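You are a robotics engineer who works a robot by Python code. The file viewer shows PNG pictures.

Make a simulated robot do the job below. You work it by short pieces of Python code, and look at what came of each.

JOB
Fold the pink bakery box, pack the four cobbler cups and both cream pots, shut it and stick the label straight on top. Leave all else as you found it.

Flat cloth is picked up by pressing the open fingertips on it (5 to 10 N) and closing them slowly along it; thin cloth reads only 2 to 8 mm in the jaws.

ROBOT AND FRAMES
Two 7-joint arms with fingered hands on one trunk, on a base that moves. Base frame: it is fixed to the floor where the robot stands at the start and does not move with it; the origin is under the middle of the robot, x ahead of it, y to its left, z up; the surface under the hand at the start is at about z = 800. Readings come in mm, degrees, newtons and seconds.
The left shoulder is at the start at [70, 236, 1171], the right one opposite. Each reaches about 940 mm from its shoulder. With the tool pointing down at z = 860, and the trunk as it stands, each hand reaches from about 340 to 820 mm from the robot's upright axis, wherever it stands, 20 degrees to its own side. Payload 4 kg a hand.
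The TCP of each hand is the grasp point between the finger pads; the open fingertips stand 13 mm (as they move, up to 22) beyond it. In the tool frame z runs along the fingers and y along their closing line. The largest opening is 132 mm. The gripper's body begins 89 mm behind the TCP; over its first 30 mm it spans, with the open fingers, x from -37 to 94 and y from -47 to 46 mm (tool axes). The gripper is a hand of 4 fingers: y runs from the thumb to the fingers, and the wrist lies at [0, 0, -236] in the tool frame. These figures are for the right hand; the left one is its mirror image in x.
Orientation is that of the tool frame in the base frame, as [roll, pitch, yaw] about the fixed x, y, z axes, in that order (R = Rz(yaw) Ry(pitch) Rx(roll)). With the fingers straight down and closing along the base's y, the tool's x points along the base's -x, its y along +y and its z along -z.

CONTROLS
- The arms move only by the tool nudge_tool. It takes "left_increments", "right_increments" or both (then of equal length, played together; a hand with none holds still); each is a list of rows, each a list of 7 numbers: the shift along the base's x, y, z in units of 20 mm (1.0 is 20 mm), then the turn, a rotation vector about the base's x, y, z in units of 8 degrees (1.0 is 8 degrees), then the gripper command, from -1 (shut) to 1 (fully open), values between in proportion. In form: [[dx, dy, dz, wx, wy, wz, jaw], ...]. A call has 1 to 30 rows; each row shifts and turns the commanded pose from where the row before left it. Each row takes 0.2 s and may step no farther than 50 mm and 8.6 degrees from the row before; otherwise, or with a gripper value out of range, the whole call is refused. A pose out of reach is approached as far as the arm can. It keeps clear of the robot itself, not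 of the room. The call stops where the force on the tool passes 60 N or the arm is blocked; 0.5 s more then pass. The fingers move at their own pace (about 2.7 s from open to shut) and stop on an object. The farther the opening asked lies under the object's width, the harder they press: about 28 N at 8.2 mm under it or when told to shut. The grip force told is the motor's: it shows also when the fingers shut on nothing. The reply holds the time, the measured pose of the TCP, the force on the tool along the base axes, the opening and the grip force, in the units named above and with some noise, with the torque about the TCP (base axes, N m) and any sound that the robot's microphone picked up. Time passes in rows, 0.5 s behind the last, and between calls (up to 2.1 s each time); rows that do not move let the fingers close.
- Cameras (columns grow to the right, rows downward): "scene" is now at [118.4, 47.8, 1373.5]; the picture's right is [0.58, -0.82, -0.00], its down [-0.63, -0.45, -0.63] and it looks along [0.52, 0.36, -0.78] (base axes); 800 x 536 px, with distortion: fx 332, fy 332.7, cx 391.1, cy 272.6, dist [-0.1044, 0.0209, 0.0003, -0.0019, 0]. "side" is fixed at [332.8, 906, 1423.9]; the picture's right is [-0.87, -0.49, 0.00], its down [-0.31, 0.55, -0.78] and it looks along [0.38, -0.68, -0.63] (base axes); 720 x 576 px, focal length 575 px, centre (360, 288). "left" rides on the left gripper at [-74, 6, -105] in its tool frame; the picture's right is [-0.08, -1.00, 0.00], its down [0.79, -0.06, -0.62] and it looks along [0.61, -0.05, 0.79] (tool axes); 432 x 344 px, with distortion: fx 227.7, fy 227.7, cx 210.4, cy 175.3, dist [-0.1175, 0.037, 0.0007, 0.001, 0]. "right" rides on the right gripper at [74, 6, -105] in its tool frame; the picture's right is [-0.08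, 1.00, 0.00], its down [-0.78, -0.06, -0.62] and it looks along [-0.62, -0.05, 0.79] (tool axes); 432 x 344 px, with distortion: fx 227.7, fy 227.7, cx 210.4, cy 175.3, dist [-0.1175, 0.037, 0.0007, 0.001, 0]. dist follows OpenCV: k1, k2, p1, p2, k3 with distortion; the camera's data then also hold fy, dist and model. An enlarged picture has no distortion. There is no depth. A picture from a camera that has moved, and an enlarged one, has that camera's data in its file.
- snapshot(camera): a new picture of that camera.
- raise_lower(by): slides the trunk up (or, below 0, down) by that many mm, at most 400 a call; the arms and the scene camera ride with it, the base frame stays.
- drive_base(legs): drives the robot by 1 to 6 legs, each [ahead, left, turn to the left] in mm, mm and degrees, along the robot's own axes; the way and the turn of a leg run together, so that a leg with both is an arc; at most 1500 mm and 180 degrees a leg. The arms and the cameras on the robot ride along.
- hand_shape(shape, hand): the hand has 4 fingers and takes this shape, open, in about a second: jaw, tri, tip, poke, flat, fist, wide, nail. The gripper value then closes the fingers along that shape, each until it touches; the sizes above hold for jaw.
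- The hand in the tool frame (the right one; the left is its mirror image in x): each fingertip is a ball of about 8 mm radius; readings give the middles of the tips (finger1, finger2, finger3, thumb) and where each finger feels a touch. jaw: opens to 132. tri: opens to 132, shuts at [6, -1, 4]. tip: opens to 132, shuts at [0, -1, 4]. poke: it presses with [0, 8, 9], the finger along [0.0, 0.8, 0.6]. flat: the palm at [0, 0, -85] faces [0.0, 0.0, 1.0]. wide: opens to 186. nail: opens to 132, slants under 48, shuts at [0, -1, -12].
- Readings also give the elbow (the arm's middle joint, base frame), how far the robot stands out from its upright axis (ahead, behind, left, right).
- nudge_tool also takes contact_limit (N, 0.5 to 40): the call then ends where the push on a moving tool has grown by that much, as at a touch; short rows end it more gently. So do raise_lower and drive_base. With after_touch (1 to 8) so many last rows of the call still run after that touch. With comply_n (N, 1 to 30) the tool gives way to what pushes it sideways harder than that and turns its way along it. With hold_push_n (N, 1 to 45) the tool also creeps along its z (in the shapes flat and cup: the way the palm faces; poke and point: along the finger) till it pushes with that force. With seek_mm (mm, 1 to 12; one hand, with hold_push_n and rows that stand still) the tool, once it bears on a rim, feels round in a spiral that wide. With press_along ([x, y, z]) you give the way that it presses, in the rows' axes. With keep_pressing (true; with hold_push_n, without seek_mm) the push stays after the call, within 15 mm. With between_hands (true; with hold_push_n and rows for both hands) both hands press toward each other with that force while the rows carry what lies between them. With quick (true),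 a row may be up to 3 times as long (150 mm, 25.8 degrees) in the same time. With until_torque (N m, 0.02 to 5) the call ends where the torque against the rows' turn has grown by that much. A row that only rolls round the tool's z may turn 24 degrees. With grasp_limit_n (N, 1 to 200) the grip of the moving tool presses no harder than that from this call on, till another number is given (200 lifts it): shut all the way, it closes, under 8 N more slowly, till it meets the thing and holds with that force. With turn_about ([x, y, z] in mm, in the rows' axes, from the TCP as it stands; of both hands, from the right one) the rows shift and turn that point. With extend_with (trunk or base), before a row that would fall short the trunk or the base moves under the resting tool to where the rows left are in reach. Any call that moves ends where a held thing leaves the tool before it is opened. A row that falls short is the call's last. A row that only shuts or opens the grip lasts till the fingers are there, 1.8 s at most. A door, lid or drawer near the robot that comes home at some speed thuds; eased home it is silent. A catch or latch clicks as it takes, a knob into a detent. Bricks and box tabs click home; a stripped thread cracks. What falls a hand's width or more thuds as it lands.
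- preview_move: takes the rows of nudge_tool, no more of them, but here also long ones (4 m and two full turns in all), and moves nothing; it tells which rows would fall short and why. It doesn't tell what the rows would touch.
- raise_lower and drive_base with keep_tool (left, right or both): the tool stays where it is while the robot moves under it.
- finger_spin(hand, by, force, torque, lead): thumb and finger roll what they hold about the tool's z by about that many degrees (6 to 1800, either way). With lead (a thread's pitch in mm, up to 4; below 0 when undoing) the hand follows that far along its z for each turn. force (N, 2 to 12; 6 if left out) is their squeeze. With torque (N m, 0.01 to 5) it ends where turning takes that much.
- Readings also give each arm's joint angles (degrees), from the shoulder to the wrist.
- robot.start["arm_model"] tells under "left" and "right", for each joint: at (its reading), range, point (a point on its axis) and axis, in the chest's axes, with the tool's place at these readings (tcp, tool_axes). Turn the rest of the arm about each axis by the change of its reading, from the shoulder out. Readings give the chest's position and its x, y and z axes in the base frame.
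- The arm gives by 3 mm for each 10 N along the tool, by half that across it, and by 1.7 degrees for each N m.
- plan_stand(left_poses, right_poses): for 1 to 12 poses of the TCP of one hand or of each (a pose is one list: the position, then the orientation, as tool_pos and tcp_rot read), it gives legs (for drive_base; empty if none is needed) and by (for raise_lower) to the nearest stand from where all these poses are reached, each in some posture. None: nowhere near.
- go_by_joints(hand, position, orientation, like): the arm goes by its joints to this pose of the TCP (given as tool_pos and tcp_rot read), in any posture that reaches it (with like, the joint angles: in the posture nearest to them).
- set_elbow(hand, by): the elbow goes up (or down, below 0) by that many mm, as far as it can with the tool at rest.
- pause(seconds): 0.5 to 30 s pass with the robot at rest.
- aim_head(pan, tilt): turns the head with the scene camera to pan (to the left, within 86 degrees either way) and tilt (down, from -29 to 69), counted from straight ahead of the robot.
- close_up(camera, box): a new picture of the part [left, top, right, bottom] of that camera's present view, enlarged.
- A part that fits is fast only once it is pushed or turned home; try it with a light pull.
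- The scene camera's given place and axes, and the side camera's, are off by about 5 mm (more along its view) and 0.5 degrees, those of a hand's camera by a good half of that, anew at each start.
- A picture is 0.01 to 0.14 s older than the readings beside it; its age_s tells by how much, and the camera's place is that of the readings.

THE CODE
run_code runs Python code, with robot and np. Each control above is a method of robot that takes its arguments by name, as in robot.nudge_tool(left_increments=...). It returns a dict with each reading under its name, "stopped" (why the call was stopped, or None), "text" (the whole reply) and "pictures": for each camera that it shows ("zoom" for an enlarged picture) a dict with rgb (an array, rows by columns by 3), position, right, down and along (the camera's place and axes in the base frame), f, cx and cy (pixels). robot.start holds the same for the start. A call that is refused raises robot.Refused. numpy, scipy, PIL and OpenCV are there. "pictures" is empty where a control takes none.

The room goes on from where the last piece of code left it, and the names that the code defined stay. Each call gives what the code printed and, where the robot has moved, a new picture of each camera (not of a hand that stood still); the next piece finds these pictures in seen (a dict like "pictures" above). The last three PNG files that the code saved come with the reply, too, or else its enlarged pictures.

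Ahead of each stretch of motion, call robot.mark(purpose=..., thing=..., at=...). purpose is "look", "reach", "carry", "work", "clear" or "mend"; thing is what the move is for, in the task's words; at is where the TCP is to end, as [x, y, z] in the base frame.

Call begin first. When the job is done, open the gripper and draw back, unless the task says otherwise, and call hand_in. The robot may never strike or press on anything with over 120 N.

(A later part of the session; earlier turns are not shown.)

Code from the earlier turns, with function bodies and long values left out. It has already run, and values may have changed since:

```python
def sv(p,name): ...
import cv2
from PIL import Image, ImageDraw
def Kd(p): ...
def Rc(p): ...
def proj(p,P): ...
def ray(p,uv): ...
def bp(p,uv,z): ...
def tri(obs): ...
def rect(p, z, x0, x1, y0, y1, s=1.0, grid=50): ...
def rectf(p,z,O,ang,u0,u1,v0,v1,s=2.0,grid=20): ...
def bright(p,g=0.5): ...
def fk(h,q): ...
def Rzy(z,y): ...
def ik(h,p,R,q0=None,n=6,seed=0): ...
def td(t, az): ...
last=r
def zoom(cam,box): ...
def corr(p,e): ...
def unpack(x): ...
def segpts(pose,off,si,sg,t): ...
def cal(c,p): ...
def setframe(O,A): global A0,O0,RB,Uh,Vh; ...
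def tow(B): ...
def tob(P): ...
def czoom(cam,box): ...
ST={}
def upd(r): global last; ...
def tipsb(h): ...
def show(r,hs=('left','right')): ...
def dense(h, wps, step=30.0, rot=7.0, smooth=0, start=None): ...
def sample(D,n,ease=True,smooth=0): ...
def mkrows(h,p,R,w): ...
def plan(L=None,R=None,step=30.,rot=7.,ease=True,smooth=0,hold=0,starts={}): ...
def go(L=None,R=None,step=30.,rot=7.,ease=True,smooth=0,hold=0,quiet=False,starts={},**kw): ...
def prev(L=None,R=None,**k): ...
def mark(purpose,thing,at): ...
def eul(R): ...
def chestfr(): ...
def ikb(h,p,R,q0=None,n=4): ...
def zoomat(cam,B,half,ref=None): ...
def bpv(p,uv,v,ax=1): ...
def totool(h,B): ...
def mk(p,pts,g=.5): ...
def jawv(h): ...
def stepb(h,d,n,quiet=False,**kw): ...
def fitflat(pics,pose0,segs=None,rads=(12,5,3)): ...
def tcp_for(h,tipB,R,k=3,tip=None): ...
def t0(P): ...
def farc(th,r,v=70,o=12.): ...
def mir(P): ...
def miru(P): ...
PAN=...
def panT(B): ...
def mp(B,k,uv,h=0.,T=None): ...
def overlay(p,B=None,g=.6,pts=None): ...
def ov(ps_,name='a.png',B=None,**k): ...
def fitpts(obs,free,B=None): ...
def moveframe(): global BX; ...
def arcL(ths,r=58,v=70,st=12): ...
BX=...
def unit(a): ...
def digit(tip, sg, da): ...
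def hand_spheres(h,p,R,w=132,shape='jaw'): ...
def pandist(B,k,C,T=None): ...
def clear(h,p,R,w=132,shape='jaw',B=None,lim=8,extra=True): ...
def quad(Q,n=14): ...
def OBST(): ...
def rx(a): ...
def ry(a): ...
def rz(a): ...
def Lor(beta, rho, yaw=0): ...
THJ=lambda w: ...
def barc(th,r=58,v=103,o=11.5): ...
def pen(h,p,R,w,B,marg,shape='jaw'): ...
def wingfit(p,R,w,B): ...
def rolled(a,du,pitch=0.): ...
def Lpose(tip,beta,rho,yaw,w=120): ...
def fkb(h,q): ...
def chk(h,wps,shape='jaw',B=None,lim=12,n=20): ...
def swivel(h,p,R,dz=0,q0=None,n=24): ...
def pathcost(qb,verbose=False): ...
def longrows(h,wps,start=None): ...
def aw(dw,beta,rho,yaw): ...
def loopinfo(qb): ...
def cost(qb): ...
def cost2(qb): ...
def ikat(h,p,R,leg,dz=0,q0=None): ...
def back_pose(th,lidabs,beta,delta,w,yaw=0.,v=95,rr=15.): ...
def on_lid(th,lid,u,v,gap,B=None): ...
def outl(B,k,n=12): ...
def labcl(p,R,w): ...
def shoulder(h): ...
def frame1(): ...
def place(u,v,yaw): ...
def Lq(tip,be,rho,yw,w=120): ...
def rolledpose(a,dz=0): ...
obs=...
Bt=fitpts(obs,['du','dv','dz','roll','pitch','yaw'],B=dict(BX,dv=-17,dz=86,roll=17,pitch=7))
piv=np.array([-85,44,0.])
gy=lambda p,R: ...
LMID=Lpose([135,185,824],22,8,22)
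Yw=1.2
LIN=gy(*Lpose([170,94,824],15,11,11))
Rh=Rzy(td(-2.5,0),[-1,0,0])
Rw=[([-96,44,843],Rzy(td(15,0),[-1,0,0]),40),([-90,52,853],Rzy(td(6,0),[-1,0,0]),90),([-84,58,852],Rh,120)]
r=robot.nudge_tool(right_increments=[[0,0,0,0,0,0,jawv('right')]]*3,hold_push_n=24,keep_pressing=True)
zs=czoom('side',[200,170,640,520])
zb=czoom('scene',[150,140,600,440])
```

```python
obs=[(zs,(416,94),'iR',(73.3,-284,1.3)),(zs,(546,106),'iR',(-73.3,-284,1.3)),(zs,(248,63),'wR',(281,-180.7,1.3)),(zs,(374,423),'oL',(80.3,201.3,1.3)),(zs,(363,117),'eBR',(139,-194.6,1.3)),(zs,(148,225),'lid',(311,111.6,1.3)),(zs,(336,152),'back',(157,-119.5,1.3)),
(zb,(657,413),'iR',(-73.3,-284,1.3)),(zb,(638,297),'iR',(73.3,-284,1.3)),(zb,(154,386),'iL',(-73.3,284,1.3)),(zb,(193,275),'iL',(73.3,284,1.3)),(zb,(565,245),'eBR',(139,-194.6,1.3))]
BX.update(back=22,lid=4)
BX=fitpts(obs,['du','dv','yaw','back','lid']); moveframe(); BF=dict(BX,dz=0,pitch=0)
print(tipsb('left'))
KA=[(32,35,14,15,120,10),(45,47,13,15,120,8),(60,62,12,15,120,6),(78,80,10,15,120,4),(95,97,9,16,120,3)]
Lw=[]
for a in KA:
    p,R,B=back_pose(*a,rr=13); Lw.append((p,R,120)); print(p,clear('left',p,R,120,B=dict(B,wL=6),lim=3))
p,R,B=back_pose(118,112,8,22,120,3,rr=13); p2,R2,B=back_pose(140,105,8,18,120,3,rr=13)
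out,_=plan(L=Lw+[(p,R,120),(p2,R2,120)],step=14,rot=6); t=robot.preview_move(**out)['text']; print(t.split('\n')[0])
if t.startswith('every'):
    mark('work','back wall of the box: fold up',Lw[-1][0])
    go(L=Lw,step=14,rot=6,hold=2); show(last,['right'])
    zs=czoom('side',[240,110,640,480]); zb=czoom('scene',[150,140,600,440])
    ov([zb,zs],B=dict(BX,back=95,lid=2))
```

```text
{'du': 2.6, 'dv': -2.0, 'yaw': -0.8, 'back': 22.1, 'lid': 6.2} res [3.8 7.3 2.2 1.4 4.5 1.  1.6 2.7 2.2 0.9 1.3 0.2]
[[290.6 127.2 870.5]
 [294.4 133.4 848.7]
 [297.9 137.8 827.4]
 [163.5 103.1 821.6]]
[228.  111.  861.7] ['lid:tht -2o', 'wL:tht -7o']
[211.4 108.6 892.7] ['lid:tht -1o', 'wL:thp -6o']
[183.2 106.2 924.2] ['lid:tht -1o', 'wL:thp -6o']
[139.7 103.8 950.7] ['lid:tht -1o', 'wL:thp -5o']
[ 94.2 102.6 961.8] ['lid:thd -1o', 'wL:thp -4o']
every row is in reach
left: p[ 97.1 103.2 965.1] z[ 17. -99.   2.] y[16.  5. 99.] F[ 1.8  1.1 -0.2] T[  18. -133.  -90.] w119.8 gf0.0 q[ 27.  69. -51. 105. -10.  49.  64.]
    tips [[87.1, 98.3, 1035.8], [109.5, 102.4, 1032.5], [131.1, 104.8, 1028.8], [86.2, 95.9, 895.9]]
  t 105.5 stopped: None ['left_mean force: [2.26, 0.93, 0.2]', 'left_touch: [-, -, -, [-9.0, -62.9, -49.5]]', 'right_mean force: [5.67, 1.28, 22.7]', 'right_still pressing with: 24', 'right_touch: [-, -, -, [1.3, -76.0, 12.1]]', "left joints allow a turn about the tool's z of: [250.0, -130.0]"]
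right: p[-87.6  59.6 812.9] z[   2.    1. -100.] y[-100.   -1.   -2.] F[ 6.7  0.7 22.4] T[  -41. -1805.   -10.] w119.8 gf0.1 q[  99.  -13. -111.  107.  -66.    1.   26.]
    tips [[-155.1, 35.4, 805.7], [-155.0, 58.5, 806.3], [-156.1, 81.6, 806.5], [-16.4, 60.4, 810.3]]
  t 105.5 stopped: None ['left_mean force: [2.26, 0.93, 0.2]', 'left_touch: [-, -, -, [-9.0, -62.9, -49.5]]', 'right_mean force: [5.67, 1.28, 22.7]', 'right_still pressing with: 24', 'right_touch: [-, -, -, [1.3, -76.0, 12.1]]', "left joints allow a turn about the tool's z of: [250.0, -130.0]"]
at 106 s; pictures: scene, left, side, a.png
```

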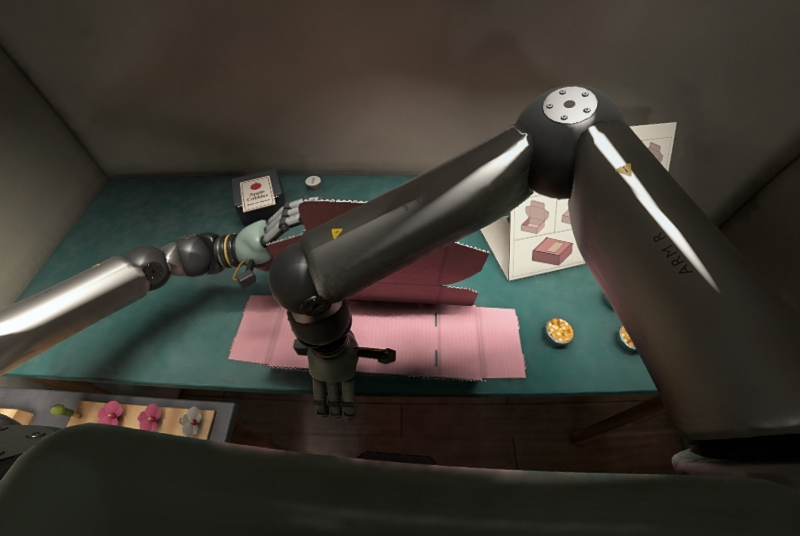

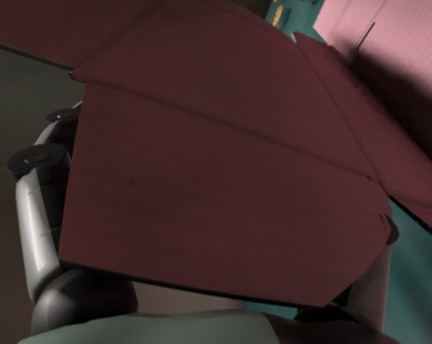

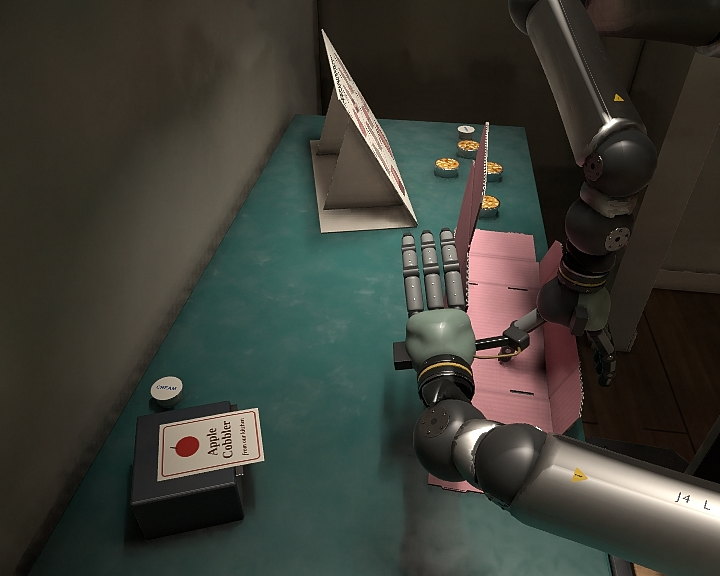

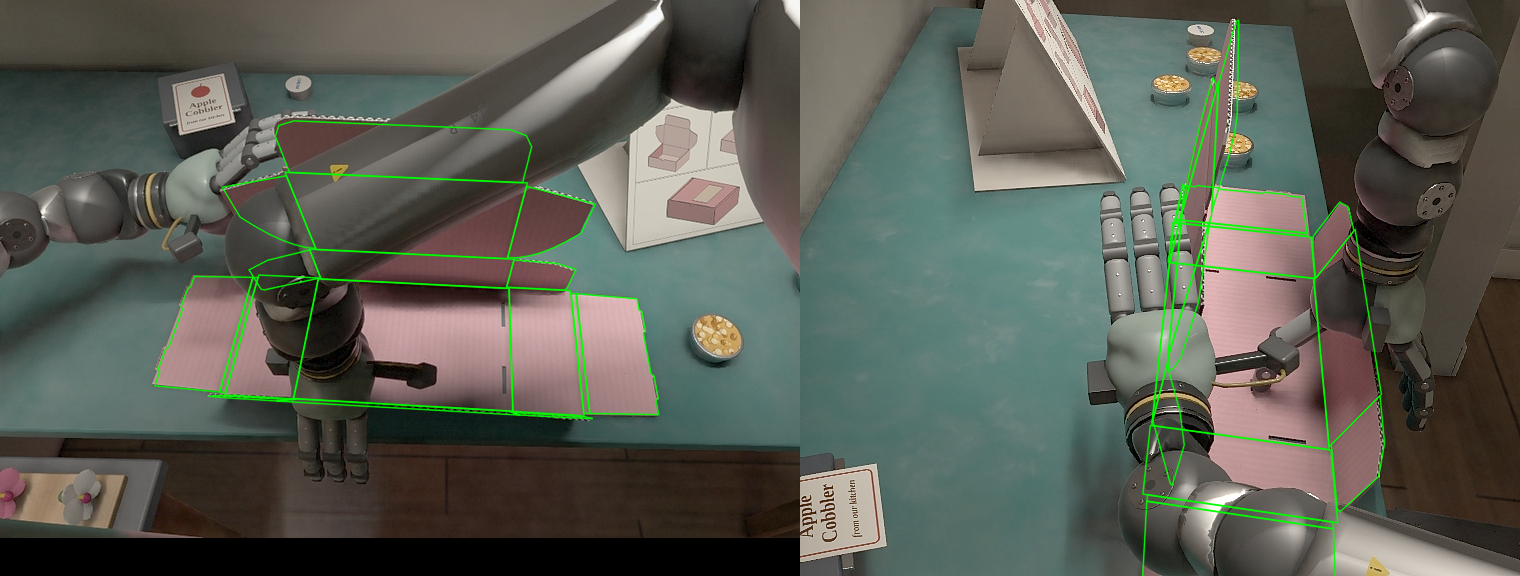

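```python
import inspect
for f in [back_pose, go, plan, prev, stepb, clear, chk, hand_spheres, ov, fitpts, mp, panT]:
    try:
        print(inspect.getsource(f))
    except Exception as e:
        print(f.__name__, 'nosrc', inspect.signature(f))
print(BX)
print(PAN)
show()
ps=czoom('side',[200,170,640,520]); pc=czoom('scene',[150,140,600,440])
```

```text
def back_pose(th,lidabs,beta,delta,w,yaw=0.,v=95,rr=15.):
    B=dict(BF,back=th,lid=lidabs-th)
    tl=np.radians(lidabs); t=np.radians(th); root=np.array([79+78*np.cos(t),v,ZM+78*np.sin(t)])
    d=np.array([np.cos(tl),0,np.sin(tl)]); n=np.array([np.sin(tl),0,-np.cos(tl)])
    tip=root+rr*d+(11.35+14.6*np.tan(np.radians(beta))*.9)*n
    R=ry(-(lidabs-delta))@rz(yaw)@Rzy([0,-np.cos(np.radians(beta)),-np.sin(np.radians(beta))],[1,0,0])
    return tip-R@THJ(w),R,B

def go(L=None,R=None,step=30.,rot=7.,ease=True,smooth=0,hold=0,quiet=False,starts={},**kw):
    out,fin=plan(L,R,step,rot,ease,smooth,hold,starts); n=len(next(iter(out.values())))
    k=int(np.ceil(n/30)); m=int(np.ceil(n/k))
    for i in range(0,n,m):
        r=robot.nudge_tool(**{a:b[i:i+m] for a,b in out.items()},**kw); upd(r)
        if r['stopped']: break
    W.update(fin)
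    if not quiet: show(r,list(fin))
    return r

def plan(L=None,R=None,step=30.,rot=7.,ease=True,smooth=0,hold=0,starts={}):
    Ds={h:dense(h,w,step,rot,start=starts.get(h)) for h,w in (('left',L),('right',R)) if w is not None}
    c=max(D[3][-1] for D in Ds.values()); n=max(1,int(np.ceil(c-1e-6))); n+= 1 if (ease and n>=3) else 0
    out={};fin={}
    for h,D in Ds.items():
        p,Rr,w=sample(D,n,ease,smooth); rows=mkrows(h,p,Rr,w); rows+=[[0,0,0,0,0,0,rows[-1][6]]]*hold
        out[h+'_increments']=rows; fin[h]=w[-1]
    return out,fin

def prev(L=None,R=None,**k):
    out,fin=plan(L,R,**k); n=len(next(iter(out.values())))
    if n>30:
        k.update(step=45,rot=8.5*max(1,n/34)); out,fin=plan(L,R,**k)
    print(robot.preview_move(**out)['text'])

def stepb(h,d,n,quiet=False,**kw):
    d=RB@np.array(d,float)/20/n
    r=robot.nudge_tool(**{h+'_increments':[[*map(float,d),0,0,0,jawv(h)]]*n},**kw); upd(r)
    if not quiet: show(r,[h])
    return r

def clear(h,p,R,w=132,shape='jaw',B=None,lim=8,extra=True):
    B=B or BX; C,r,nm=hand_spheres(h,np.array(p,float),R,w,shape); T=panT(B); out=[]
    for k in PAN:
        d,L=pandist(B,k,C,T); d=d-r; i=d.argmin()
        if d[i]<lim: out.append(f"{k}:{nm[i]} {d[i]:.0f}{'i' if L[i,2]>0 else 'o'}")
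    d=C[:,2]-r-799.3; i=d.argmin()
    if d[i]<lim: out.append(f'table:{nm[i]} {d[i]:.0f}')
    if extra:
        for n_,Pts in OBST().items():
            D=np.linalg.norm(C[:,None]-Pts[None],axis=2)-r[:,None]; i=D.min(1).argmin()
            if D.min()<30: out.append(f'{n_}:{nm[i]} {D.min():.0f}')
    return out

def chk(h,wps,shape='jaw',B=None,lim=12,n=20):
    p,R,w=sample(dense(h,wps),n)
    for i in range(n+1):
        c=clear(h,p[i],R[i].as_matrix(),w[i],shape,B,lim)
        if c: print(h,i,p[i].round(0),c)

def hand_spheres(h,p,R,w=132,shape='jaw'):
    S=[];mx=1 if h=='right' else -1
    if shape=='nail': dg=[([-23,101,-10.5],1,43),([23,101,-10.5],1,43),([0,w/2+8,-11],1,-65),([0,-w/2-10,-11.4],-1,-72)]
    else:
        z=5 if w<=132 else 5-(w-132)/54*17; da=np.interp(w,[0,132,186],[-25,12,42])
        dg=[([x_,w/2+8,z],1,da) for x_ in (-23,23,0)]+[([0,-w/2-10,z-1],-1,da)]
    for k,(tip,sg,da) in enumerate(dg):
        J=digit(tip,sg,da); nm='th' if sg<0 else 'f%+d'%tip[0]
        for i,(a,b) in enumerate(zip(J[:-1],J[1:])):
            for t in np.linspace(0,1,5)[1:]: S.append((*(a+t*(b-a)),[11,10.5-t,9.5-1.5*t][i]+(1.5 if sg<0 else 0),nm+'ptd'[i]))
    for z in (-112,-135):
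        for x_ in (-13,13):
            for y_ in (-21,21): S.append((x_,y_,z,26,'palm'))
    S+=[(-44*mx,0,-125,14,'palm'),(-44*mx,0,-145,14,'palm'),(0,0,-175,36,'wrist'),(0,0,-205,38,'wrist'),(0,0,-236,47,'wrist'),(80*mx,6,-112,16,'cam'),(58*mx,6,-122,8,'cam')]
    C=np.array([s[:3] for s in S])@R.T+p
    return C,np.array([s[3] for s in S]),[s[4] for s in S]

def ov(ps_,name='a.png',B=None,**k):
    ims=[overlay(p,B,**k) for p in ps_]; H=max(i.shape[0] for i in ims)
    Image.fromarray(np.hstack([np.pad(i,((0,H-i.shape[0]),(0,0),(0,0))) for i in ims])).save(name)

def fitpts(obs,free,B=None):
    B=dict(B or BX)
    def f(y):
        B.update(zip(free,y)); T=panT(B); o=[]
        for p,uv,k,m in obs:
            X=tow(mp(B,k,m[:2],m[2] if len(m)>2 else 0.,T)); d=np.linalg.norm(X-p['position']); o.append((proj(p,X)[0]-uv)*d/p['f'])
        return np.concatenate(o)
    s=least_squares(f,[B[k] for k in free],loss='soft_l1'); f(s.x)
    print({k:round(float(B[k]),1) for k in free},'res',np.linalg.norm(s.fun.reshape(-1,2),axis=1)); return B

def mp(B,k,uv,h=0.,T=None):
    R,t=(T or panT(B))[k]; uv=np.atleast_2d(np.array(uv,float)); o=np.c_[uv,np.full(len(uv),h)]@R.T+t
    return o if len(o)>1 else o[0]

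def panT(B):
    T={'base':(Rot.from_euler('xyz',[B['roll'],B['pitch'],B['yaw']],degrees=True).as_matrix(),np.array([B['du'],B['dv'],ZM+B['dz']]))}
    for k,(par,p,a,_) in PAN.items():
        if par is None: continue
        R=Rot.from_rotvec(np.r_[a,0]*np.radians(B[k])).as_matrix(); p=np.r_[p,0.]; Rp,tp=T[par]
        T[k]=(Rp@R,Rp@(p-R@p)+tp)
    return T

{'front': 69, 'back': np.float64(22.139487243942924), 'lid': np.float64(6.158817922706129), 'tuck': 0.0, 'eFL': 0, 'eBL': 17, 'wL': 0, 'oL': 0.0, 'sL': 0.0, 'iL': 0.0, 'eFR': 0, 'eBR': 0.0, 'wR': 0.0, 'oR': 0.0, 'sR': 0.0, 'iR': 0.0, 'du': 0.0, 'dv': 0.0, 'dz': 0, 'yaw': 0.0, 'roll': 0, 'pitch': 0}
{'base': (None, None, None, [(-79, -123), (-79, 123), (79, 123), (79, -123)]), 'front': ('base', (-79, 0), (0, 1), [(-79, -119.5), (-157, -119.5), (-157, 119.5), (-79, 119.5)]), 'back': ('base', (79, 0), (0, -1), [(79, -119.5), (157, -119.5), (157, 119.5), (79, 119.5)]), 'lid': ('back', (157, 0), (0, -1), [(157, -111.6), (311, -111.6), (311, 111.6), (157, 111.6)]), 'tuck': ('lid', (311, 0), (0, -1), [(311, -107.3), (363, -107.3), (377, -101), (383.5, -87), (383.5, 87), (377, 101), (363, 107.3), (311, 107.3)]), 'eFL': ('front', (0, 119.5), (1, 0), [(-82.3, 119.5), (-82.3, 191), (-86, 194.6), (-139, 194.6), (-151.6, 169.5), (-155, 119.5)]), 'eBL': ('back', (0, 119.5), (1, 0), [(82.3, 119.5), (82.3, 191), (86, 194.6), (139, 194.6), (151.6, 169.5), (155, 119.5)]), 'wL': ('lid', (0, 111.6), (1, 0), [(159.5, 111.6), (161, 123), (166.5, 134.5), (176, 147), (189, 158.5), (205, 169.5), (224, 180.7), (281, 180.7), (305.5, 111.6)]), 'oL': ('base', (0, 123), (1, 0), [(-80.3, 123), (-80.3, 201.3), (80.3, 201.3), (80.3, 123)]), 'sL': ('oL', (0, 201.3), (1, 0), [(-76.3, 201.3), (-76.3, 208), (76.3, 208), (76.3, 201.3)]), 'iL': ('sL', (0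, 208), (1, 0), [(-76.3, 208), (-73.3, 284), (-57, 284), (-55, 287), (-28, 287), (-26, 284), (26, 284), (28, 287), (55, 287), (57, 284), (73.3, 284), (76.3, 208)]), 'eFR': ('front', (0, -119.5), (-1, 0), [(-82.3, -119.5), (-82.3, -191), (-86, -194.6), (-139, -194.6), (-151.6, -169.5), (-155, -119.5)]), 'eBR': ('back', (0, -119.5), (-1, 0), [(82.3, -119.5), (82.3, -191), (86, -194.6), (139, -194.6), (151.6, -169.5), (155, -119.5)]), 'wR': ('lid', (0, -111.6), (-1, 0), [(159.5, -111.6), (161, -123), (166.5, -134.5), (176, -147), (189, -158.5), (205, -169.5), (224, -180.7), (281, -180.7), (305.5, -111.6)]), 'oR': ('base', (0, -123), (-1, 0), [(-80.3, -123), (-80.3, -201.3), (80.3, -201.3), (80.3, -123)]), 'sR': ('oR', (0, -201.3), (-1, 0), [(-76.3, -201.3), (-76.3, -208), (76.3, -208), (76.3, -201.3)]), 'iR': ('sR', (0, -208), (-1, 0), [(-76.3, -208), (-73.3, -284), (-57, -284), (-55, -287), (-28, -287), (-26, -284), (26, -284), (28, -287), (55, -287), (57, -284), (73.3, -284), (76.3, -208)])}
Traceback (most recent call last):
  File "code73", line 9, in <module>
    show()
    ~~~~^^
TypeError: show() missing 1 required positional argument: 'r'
at 106 s; pictures: none, as the robot has not moved
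```

```python
BX.update(back=95.,lid=1.)
ps=czoom('side',[150,100,660,520]); pc=czoom('scene',[100,60,650,480])
ov([ps,pc])
```

```text
at 106 s; pictures: a.png
```

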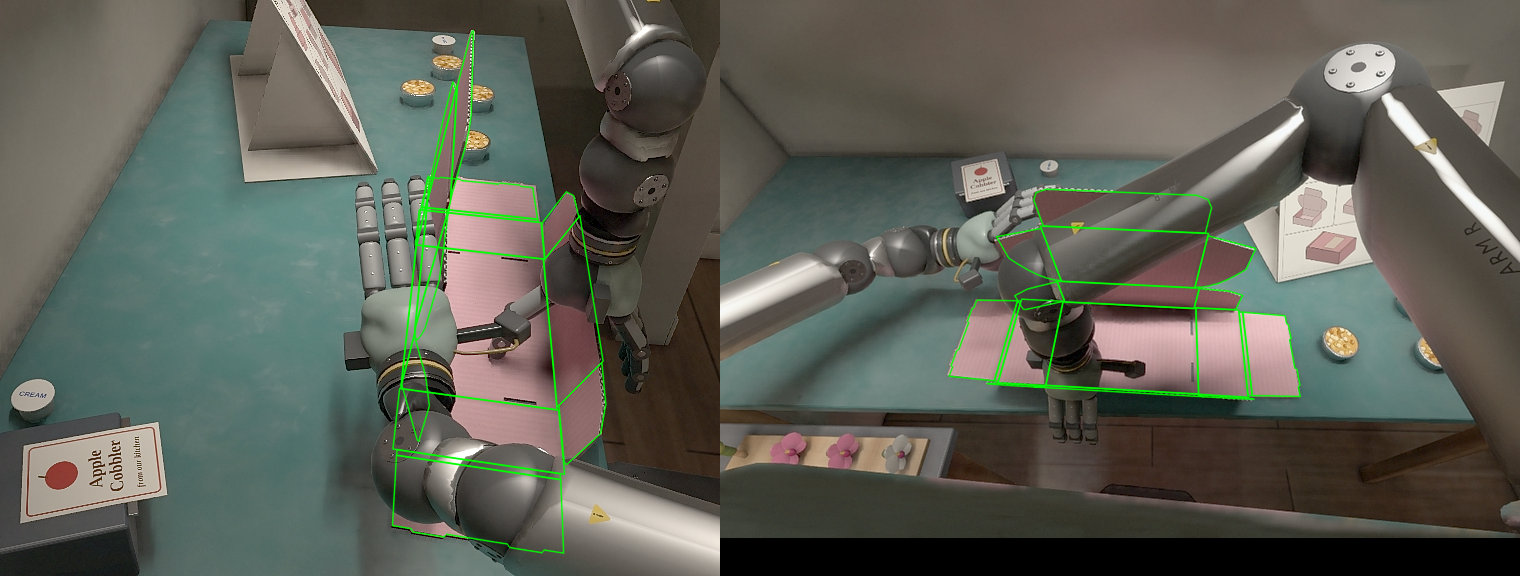

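```python
for s in (1,4,1):
    r=robot.pause(seconds=s); upd(r); print(r['clock'],ST['left']['F'].round(2),(ST['left']['T']*1000).round(0),ST['right']['F'].round(2))
show(r)
```

```text
106.5 [ 1.2  0.7 -0.2] [ -20. -120.  -70.] [ 4.3 -0.2 23.3]
110.5 [1.5 0.2 0.8] [  49. -133. -100.] [ 3.5 -1.4 23.7]
111.5 [1.8 1.2 0.3] [ -17. -142.  -60.] [ 3.8 -1.9 22.7]
left: p[ 97.1 103.2 965.2] z[ 17. -99.   2.] y[16.  5. 99.] F[1.8 1.2 0.3] T[ -17. -142.  -60.] w119.9 gf0.1 q[ 27.  69. -51. 105. -10.  49.  64.]
    tips [[87.1, 98.3, 1035.9], [109.5, 102.4, 1032.6], [131.1, 104.8, 1028.9], [86.2, 95.9, 896.0]]
right: p[-88.9  60.7 812.7] z[   2.    0. -100.] y[-100.   -1.   -2.] F[ 3.8 -1.9 22.7] T[  -29. -1862.  -110.] w120.7 gf0.0 q[  99.  -13. -111.  106.  -66.    1.   27.]
    tips [[-156.5, 36.8, 805.5], [-156.3, 59.9, 806.0], [-157.3, 83.1, 806.1], [-18.6, 62.1, 809.8]]
  t 111.5 stopped: None ['left_mean force: [1.67, 0.95, -0.65]', 'left_touch: [-, -, -, [-9.3, -63.4, -49.7]]', 'right_mean force: [4.33, -0.36, 23.58]', 'right_still pressing with: 24', 'right_touch: [-, -, -, [0.8, -76.5, 11.9]]']
at 112 s; pictures: scene, side
```

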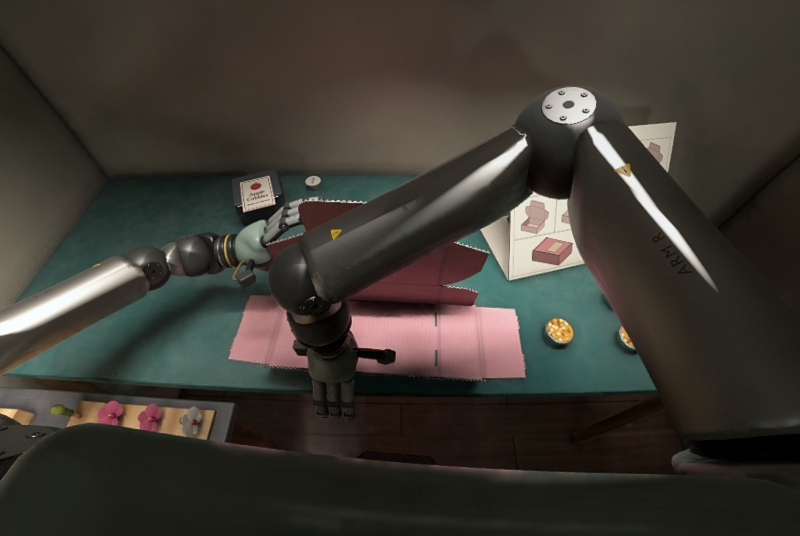

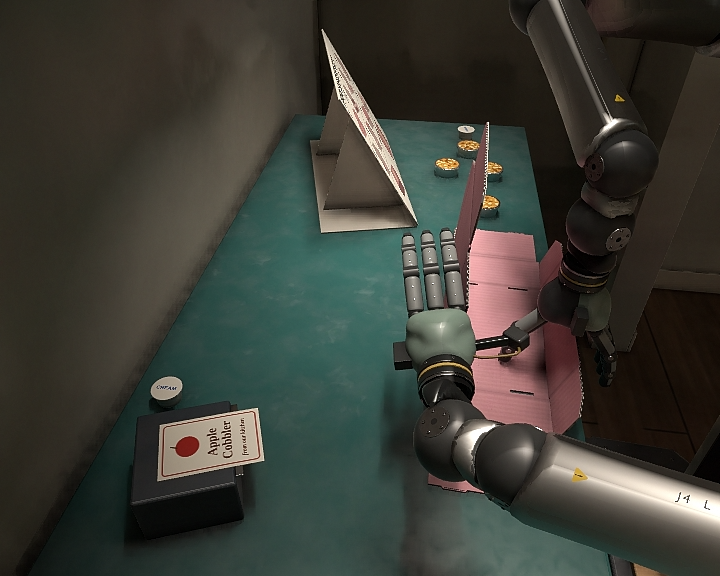

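```python
for beta in (8,2,-3):
    for th,la,de in ((106,106,24),(118,112,22),(130,108,20),(140,105,18)):
        p,R,B=back_pose(th,la,beta,de,120,3,rr=13)
        B=dict(BX,back=th,lid=la-th,eBL=0)
        e,q=ikb('left',p,R,ST['left']['q'],1)
        C,r_,nm=hand_spheres('left',p,R,120); C2,r2,nm2=hand_spheres('right',ST['right']['p'],ST['right']['R'],120)
        D=np.linalg.norm(C[:,None]-C2[None],axis=2)-r_[:,None]-r2[None]; i,j=np.unravel_index(D.argmin(),D.shape)
        print(beta,th,p.round(0),round(e,1),q.round(0),clear('left',p,R,120,B=B,lim=4),'| R',clear('right',ST['right']['p'],ST['right']['R'],120,B=B,lim=4),nm[i],nm2[j],D.min().round(0))
print(last['text'])
```

```text
8 106 [ 76. 103. 961.] 0.0 [ 19.  68. -41. 106. -16.  50.  59.] ['lid:thd -0o', 'wL:thp -6o'] | R ['base:thd -1i', 'table:f-23d -1'] thd thp 80.0
8 118 [ 49. 103. 956.] 0.0 [ 15.  71. -43. 109. -10.  51.  52.] ['lid:thd -0o', 'wL:thp -6o'] | R ['base:thd -1i', 'table:f-23d -1'] thd thp 63.0
8 130 [ 39. 103. 946.] 0.0 [ 13.  72. -43. 109.  -9.  51.  52.] ['lid:thd -0o', 'wL:thp -6o'] | R ['base:thd -1i', 'table:f-23d -1'] thd thp 51.0
8 140 [ 32. 103. 936.] 0.0 [ 12.  72. -44. 109.  -8.  51.  52.] ['lid:thd -0o', 'wL:thp -6o'] | R ['base:thd -1i', 'table:f-23d -1'] thd thp 42.0
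2 106 [ 75. 103. 960.] 0.0 [ 24.  65. -42. 100. -27.  56.  53.] ['lid:thd -0o', 'wL:thp -2o'] | R ['base:thd -1i', 'table:f-23d -1'] thd thp 79.0
2 118 [ 48. 103. 956.] 0.0 [ 21.  68. -44. 104. -21.  57.  46.] ['lid:thd -0o', 'wL:thp -2o'] | R ['base:thd -1i', 'table:f-23d -1'] thd thp 62.0
2 130 [ 38. 103. 946.] 0.0 [ 15.  67. -39. 105. -25.  56.  45.] ['lid:thd -0o', 'wL:thp -2o'] | R ['base:thd -1i', 'table:f-23d -1'] thd thp 49.0
2 140 [ 31. 103. 936.] 0.0 [ 15.  68. -41. 105. -22.  56.  45.] ['lid:thd -0o', 'wL:thp -2o'] | R ['base:thd -1i', 'table:f-23d -1'] thd thp 41.0
-3 106 [ 74. 103. 960.] 0.0 [ 32.  63. -50.  96. -31.  62.  49.] ['lid:thd -0o', 'wL:thd 0o'] | R ['base:thd -1i', 'table:f-23d -1'] thd thp 77.0
-3 118 [ 48. 103. 955.] 0.0 [ 27.  66. -47. 100. -30.  61.  41.] ['lid:thd -0o', 'wL:thd 0o'] | R ['base:thd -1i', 'table:f-23d -1'] thd thp 61.0
-3 130 [ 38. 103. 946.] 0.0 [ 24.  66. -46. 101. -30.  61.  41.] ['lid:thd -0o', 'wL:thd 0o'] | R ['base:thd -1i', 'table:f-23d -1'] thd thp 48.0
-3 140 [ 30. 103. 936.] 0.0 [ 23.  66. -46. 101. -30.  61.  41.] ['lid:thd -0o', 'wL:thd 0o'] | R ['base:thd -1i', 'table:f-23d -1'] thd thp 40.0
clock: 111.5
left_tool_pos: [537.0, 359.5, 965.2]
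left_tcp_rot: [88.6, 9.8, 28.5]
left_wrist_force: [1.3, 1.7, 0.3]
left_mean force: [1.67, 0.95, -0.65]
left_torque: [0.03, -0.14, -0.06]
left_gripper_width: 119.9
left_gripper_force: 0.1
left_shape: jaw
left_fingertips: [[-22.6, 67.7, 4.8], [0.4, 68.4, 4.5], [22.4, 68.4, 5.7], [0.0, -70.3, 3.7]]
left_touch: [-, -, -, [-9.3, -63.4, -49.7]]
left_joint angles: [26.9, 69.2, -50.7, 104.6, -10.4, 49.0, 64.3]
left_elbow: [90.9, 623.7, 1082.1]
right_tool_pos: [375.0, 258.7, 812.7]
right_tcp_rot: [-178.9, 0.0, -70.6]
right_wrist_force: [4.2, -0.6, 22.7]
right_mean force: [4.33, -0.36, 23.58]
right_still pressing with: 24
right_torque: [0.58, -1.77, -0.11]
right_gripper_width: 120.7
right_gripper_force: 0.0
right_shape: jaw
right_fingertips: [[23.5, 67.9, 5.9], [0.4, 67.5, 5.4], [-22.8, 68.4, 5.3], [-0.9, -70.2, 4.2]]
right_touch: [-, -, -, [0.8, -76.5, 11.9]]
right_joint angles: [98.9, -13.2, -110.6, 106.5, -66.3, 0.9, 26.7]
right_elbow: [526.3, 50.8, 1241.5]
trunk travel left (down, up): [-681.0, 259.0]
robot x, y, heading: [105.8, 51.1, 17.6]
stands out: [547.0, 288.0, 631.0, 303.0]
chest position: [110.6, 52.9, 1202.5]
chest axes: [[0.9531, 0.3026, -0.0021], [-0.3026, 0.9531, -0.0016], [0.0015, 0.0021, 1.0]]
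head pan, tilt: [4.9, 54.0]
at 112 s; pictures: none, as the robot has not moved
```

```python
p1,R1,B1=back_pose(106,106,2,24,120,3,rr=13); p2,R2,B2=back_pose(120,112,0,22,120,3,rr=13)
mark('work','back wall of the pink bakery box',p2)
r=go(L=[(p1,R1,120),(p2,R2,120)],step=8,rot=3,hold=2)
ps=czoom('side',[250,100,660,480]); pc=czoom('scene',[150,140,600,440])
ov([ps,pc],B=dict(BX,back=120,lid=-8,eBL=5))
```

```text
left: p[ 48.6 101.  959.8] z[  -0. -100.    6.] y[ -2.   6. 100.] F[10.6 -1.4 13.4] T[  25. -633. -110.] w118.9 gf0.1 q[ 30.  70. -56. 104. -15.  59.  48.]
    tips [[24.4, 100.1, 1027.1], [47.4, 100.4, 1028.3], [69.4, 99.2, 1028.9], [50.2, 92.9, 892.1]]
  t 113.9 stopped: None ['left_mean force: [9.81, 2.2, 13.37]', 'left_touch: [-, -, -, [-8.1, -71.3, -16.9]]', 'right_mean force: [2.04, 0.15, 26.44]', 'right_still pressing with: 24', 'right_touch: [-, -, -, [-4.3, -76.7, 12.4]]', "left joints allow a turn about the tool's z of: [230.0, -140.0]"]
at 114 s; pictures: scene, right, left, side, a.png
```

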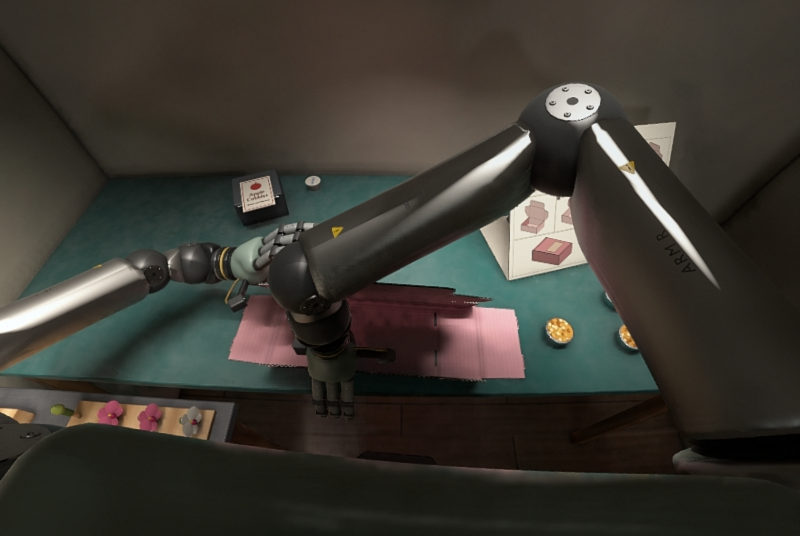

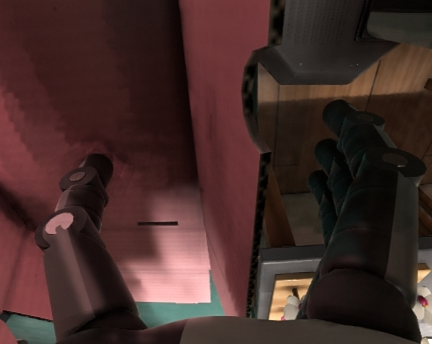

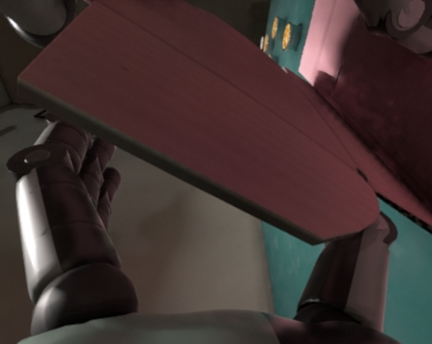

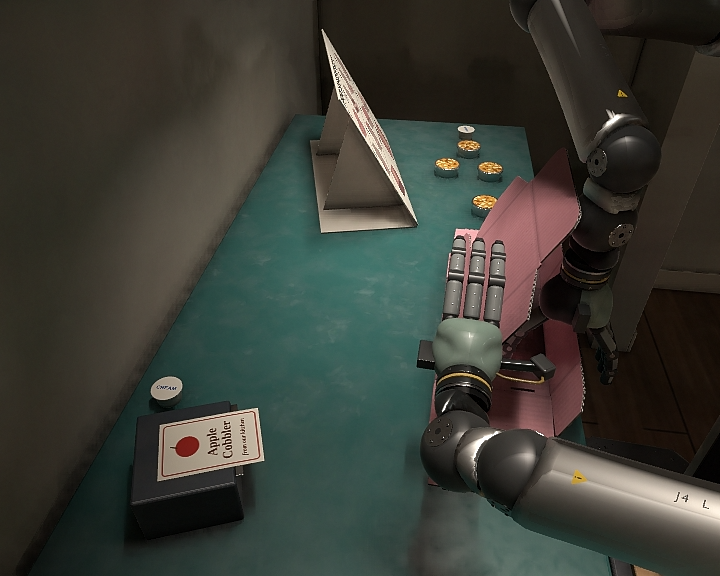

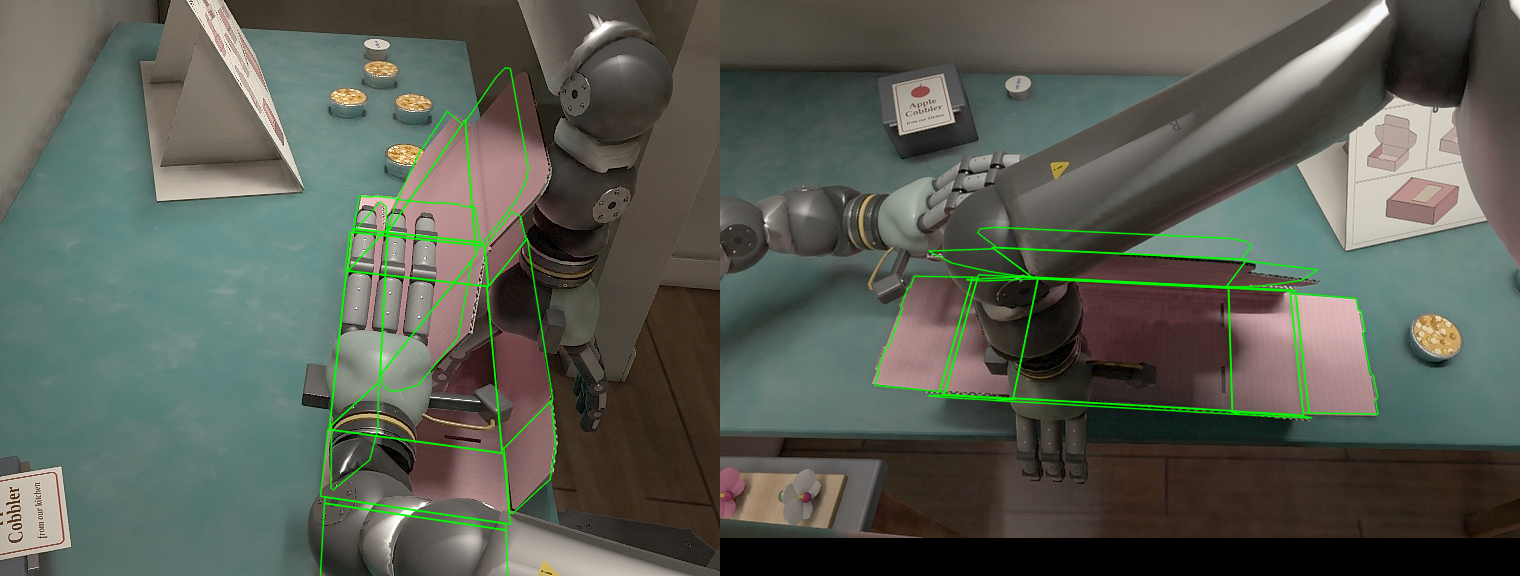

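```python
show(last,['right'])
pr=czoom('right',[0,130,270,344]); pl=czoom('left',[215,0,432,240])
Bq=dict(BX,back=118,lid=-2,eBL=5)
ov([pr,pl],B=Bq,g=.45)
Image.fromarray(np.hstack([bright(pr,.45),cv2.resize(bright(pl,.45),(int(pl['rgb'].shape[1]*pr['rgb'].shape[0]/pl['rgb'].shape[0]),pr['rgb'].shape[0]))])).save('b.png')
print(pr['rgb'].shape,pl['rgb'].shape)
```

```text
right: p[-88.4  59.7 818.4] z[   2.    1. -100.] y[-100.   -1.   -2.] F[ 1.5 -0.4 27. ] T[  137. -2025.   -30.] w120.3 gf0.1 q[  99.  -13. -110.  107.  -66.    1.   27.]
    tips [[-155.9, 35.5, 810.8], [-155.7, 58.6, 811.5], [-156.9, 81.7, 811.7], [-18.7, 60.4, 816.8]]
  t 113.9 stopped: None ['left_mean force: [9.81, 2.2, 13.37]', 'left_touch: [-, -, -, [-8.1, -71.3, -16.9]]', 'right_mean force: [2.04, 0.15, 26.44]', 'right_still pressing with: 24', 'right_touch: [-, -, -, [-4.3, -76.7, 12.4]]', "left joints allow a turn about the tool's z of: [230.0, -140.0]"]
(343, 432, 3) (343, 432, 3)
at 114 s; pictures: a.png, b.png
```

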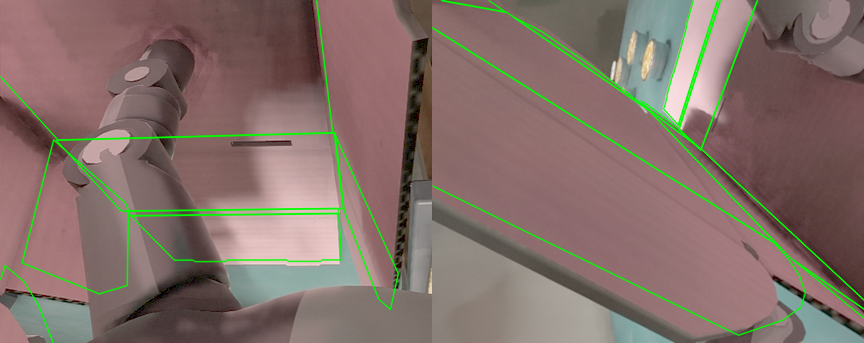

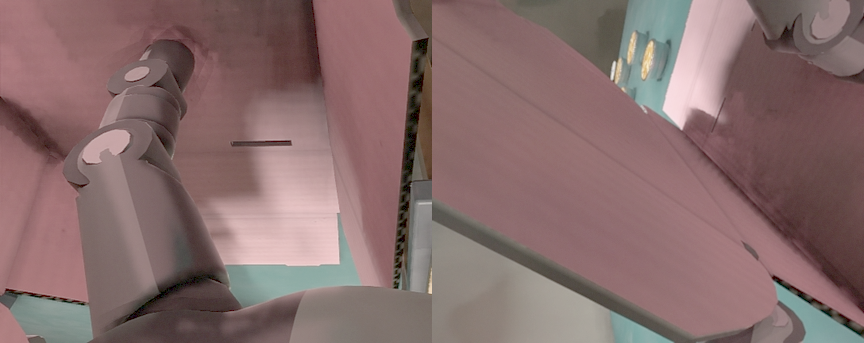

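```python
ps=czoom('side',[400,290,620,500]); pc=czoom('scene',[215,250,395,400]); pc2=czoom('scene',[390,260,550,400])
Bq=dict(BX,back=111,lid=-2,eBL=20,pitch=-6.5,dz=9)
ov([ps,pc],B=Bq,g=.5); 
Image.fromarray(bright(pc2,.5)).save('b.png')
ov([pr,pl],name='c.png',B=Bq,g=.45)
```

```text
at 114 s; pictures: a.png, b.png, c.png
```

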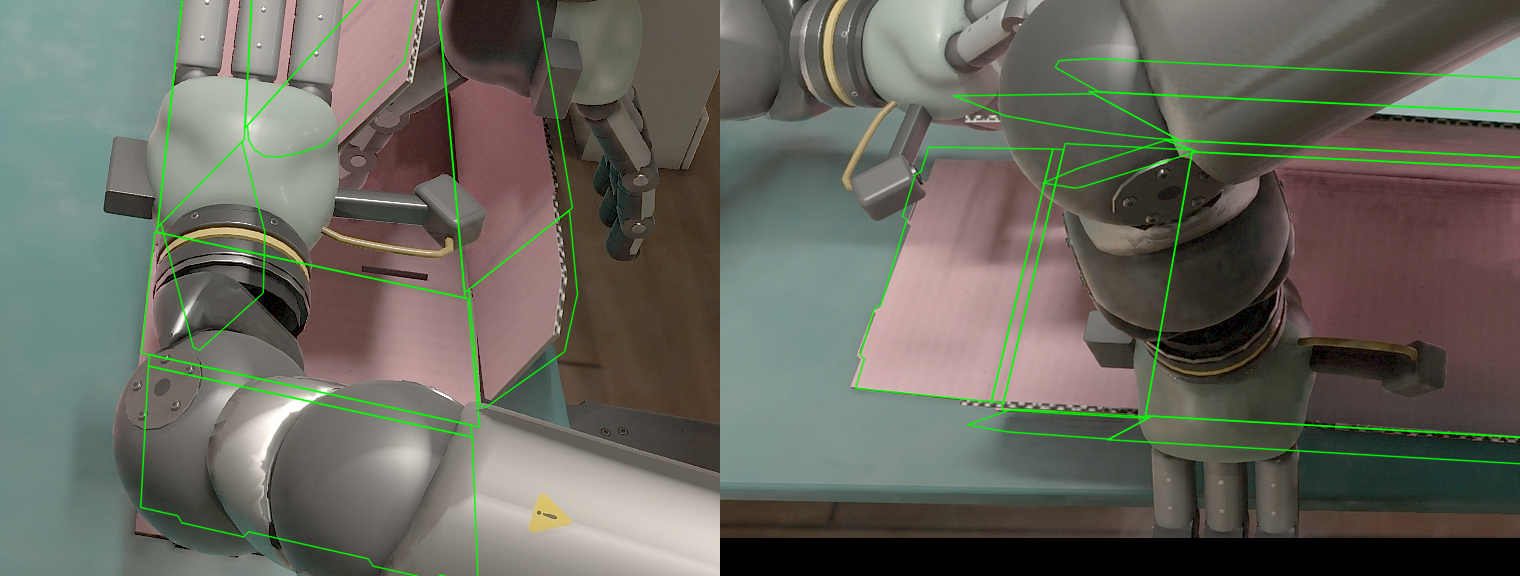

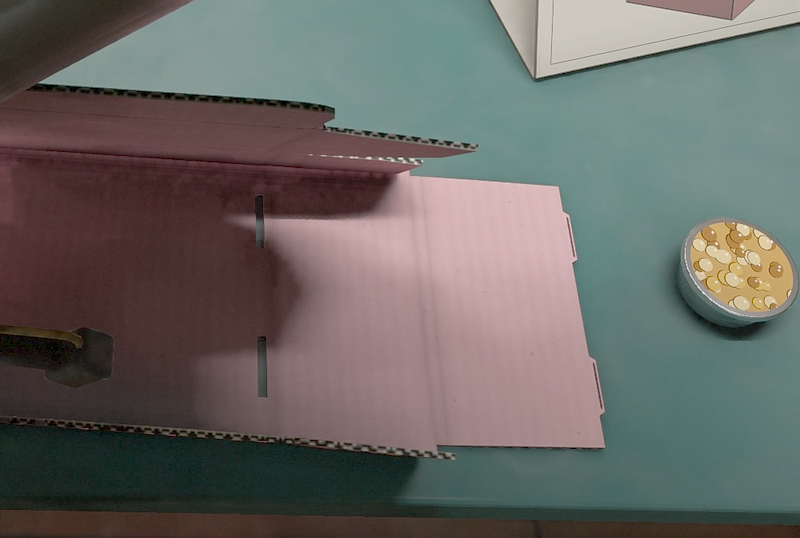

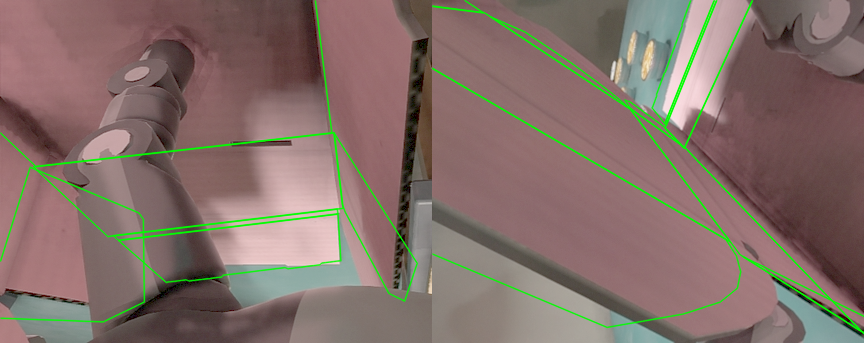

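```python
p3,R3,B3=back_pose(128,111,0,21,120,3,rr=13); print(p3,ST['left']['p'])
mark('work','back wall of the pink bakery box',p3)
r=go(L=[(p3+[0,0,4],R3,120)],step=3,rot=3,hold=2,contact_limit=8,ease=False)
show(r,['right'])
ps=czoom('side',[250,100,660,480]); pr=czoom('right',[0,130,270,344])
ov([ps,pr],B=dict(BX,back=128,lid=-14,eBL=3))
```

```text
[ 36.9 102.7 948. ] [ 48.6 101.  959.8]
left: p[ 35.1 102.8 945.9] z[   0. -100.    5.] y[  1.   5. 100.] F[ 7.3  0.8 -1. ] T[  87. -485.  -70.] w120.7 gf0.0 q[ 28.  71. -56. 105. -14.  58.  48.]
    tips [[12.9, 101.2, 1013.9], [35.9, 101.6, 1014.4], [57.9, 100.5, 1014.4], [35.3, 95.5, 875.1]]
  t 115.8 stopped: None ['left_mean force: [6.35, 2.55, 0.52]', 'left_touch: [-, -, -, [-9.1, -74.3, -16.2]]', 'right_mean force: [-2.68, -2.29, 22.12]', 'right_still pressing with: 24', 'right_touch: [-, -, -, [1.4, -73.8, 12.4]]', "left joints allow a turn about the tool's z of: [230.0, -140.0]"]
right: p[-92.3  60.7 816.2] z[   0.    1. -100.] y[-100.   -1.   -0.] F[-4.1 -2.4 22.5] T[   -7. -1648.  -120.] w120.1 gf0.1 q[  99.  -13. -110.  107.  -66.    2.   26.]
    tips [[-159.8, 36.3, 809.9], [-159.7, 59.4, 810.6], [-161.0, 82.6, 810.8], [-25.7, 61.6, 812.1]]
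  t 115.8 stopped: None ['left_mean force: [6.35, 2.55, 0.52]', 'left_touch: [-, -, -, [-9.1, -74.3, -16.2]]', 'right_mean force: [-2.68, -2.29, 22.12]', 'right_still pressing with: 24', 'right_touch: [-, -, -, [1.4, -73.8, 12.4]]', "left joints allow a turn about the tool's z of: [230.0, -140.0]"]
at 116 s; pictures: scene, right, left, side, a.png
```

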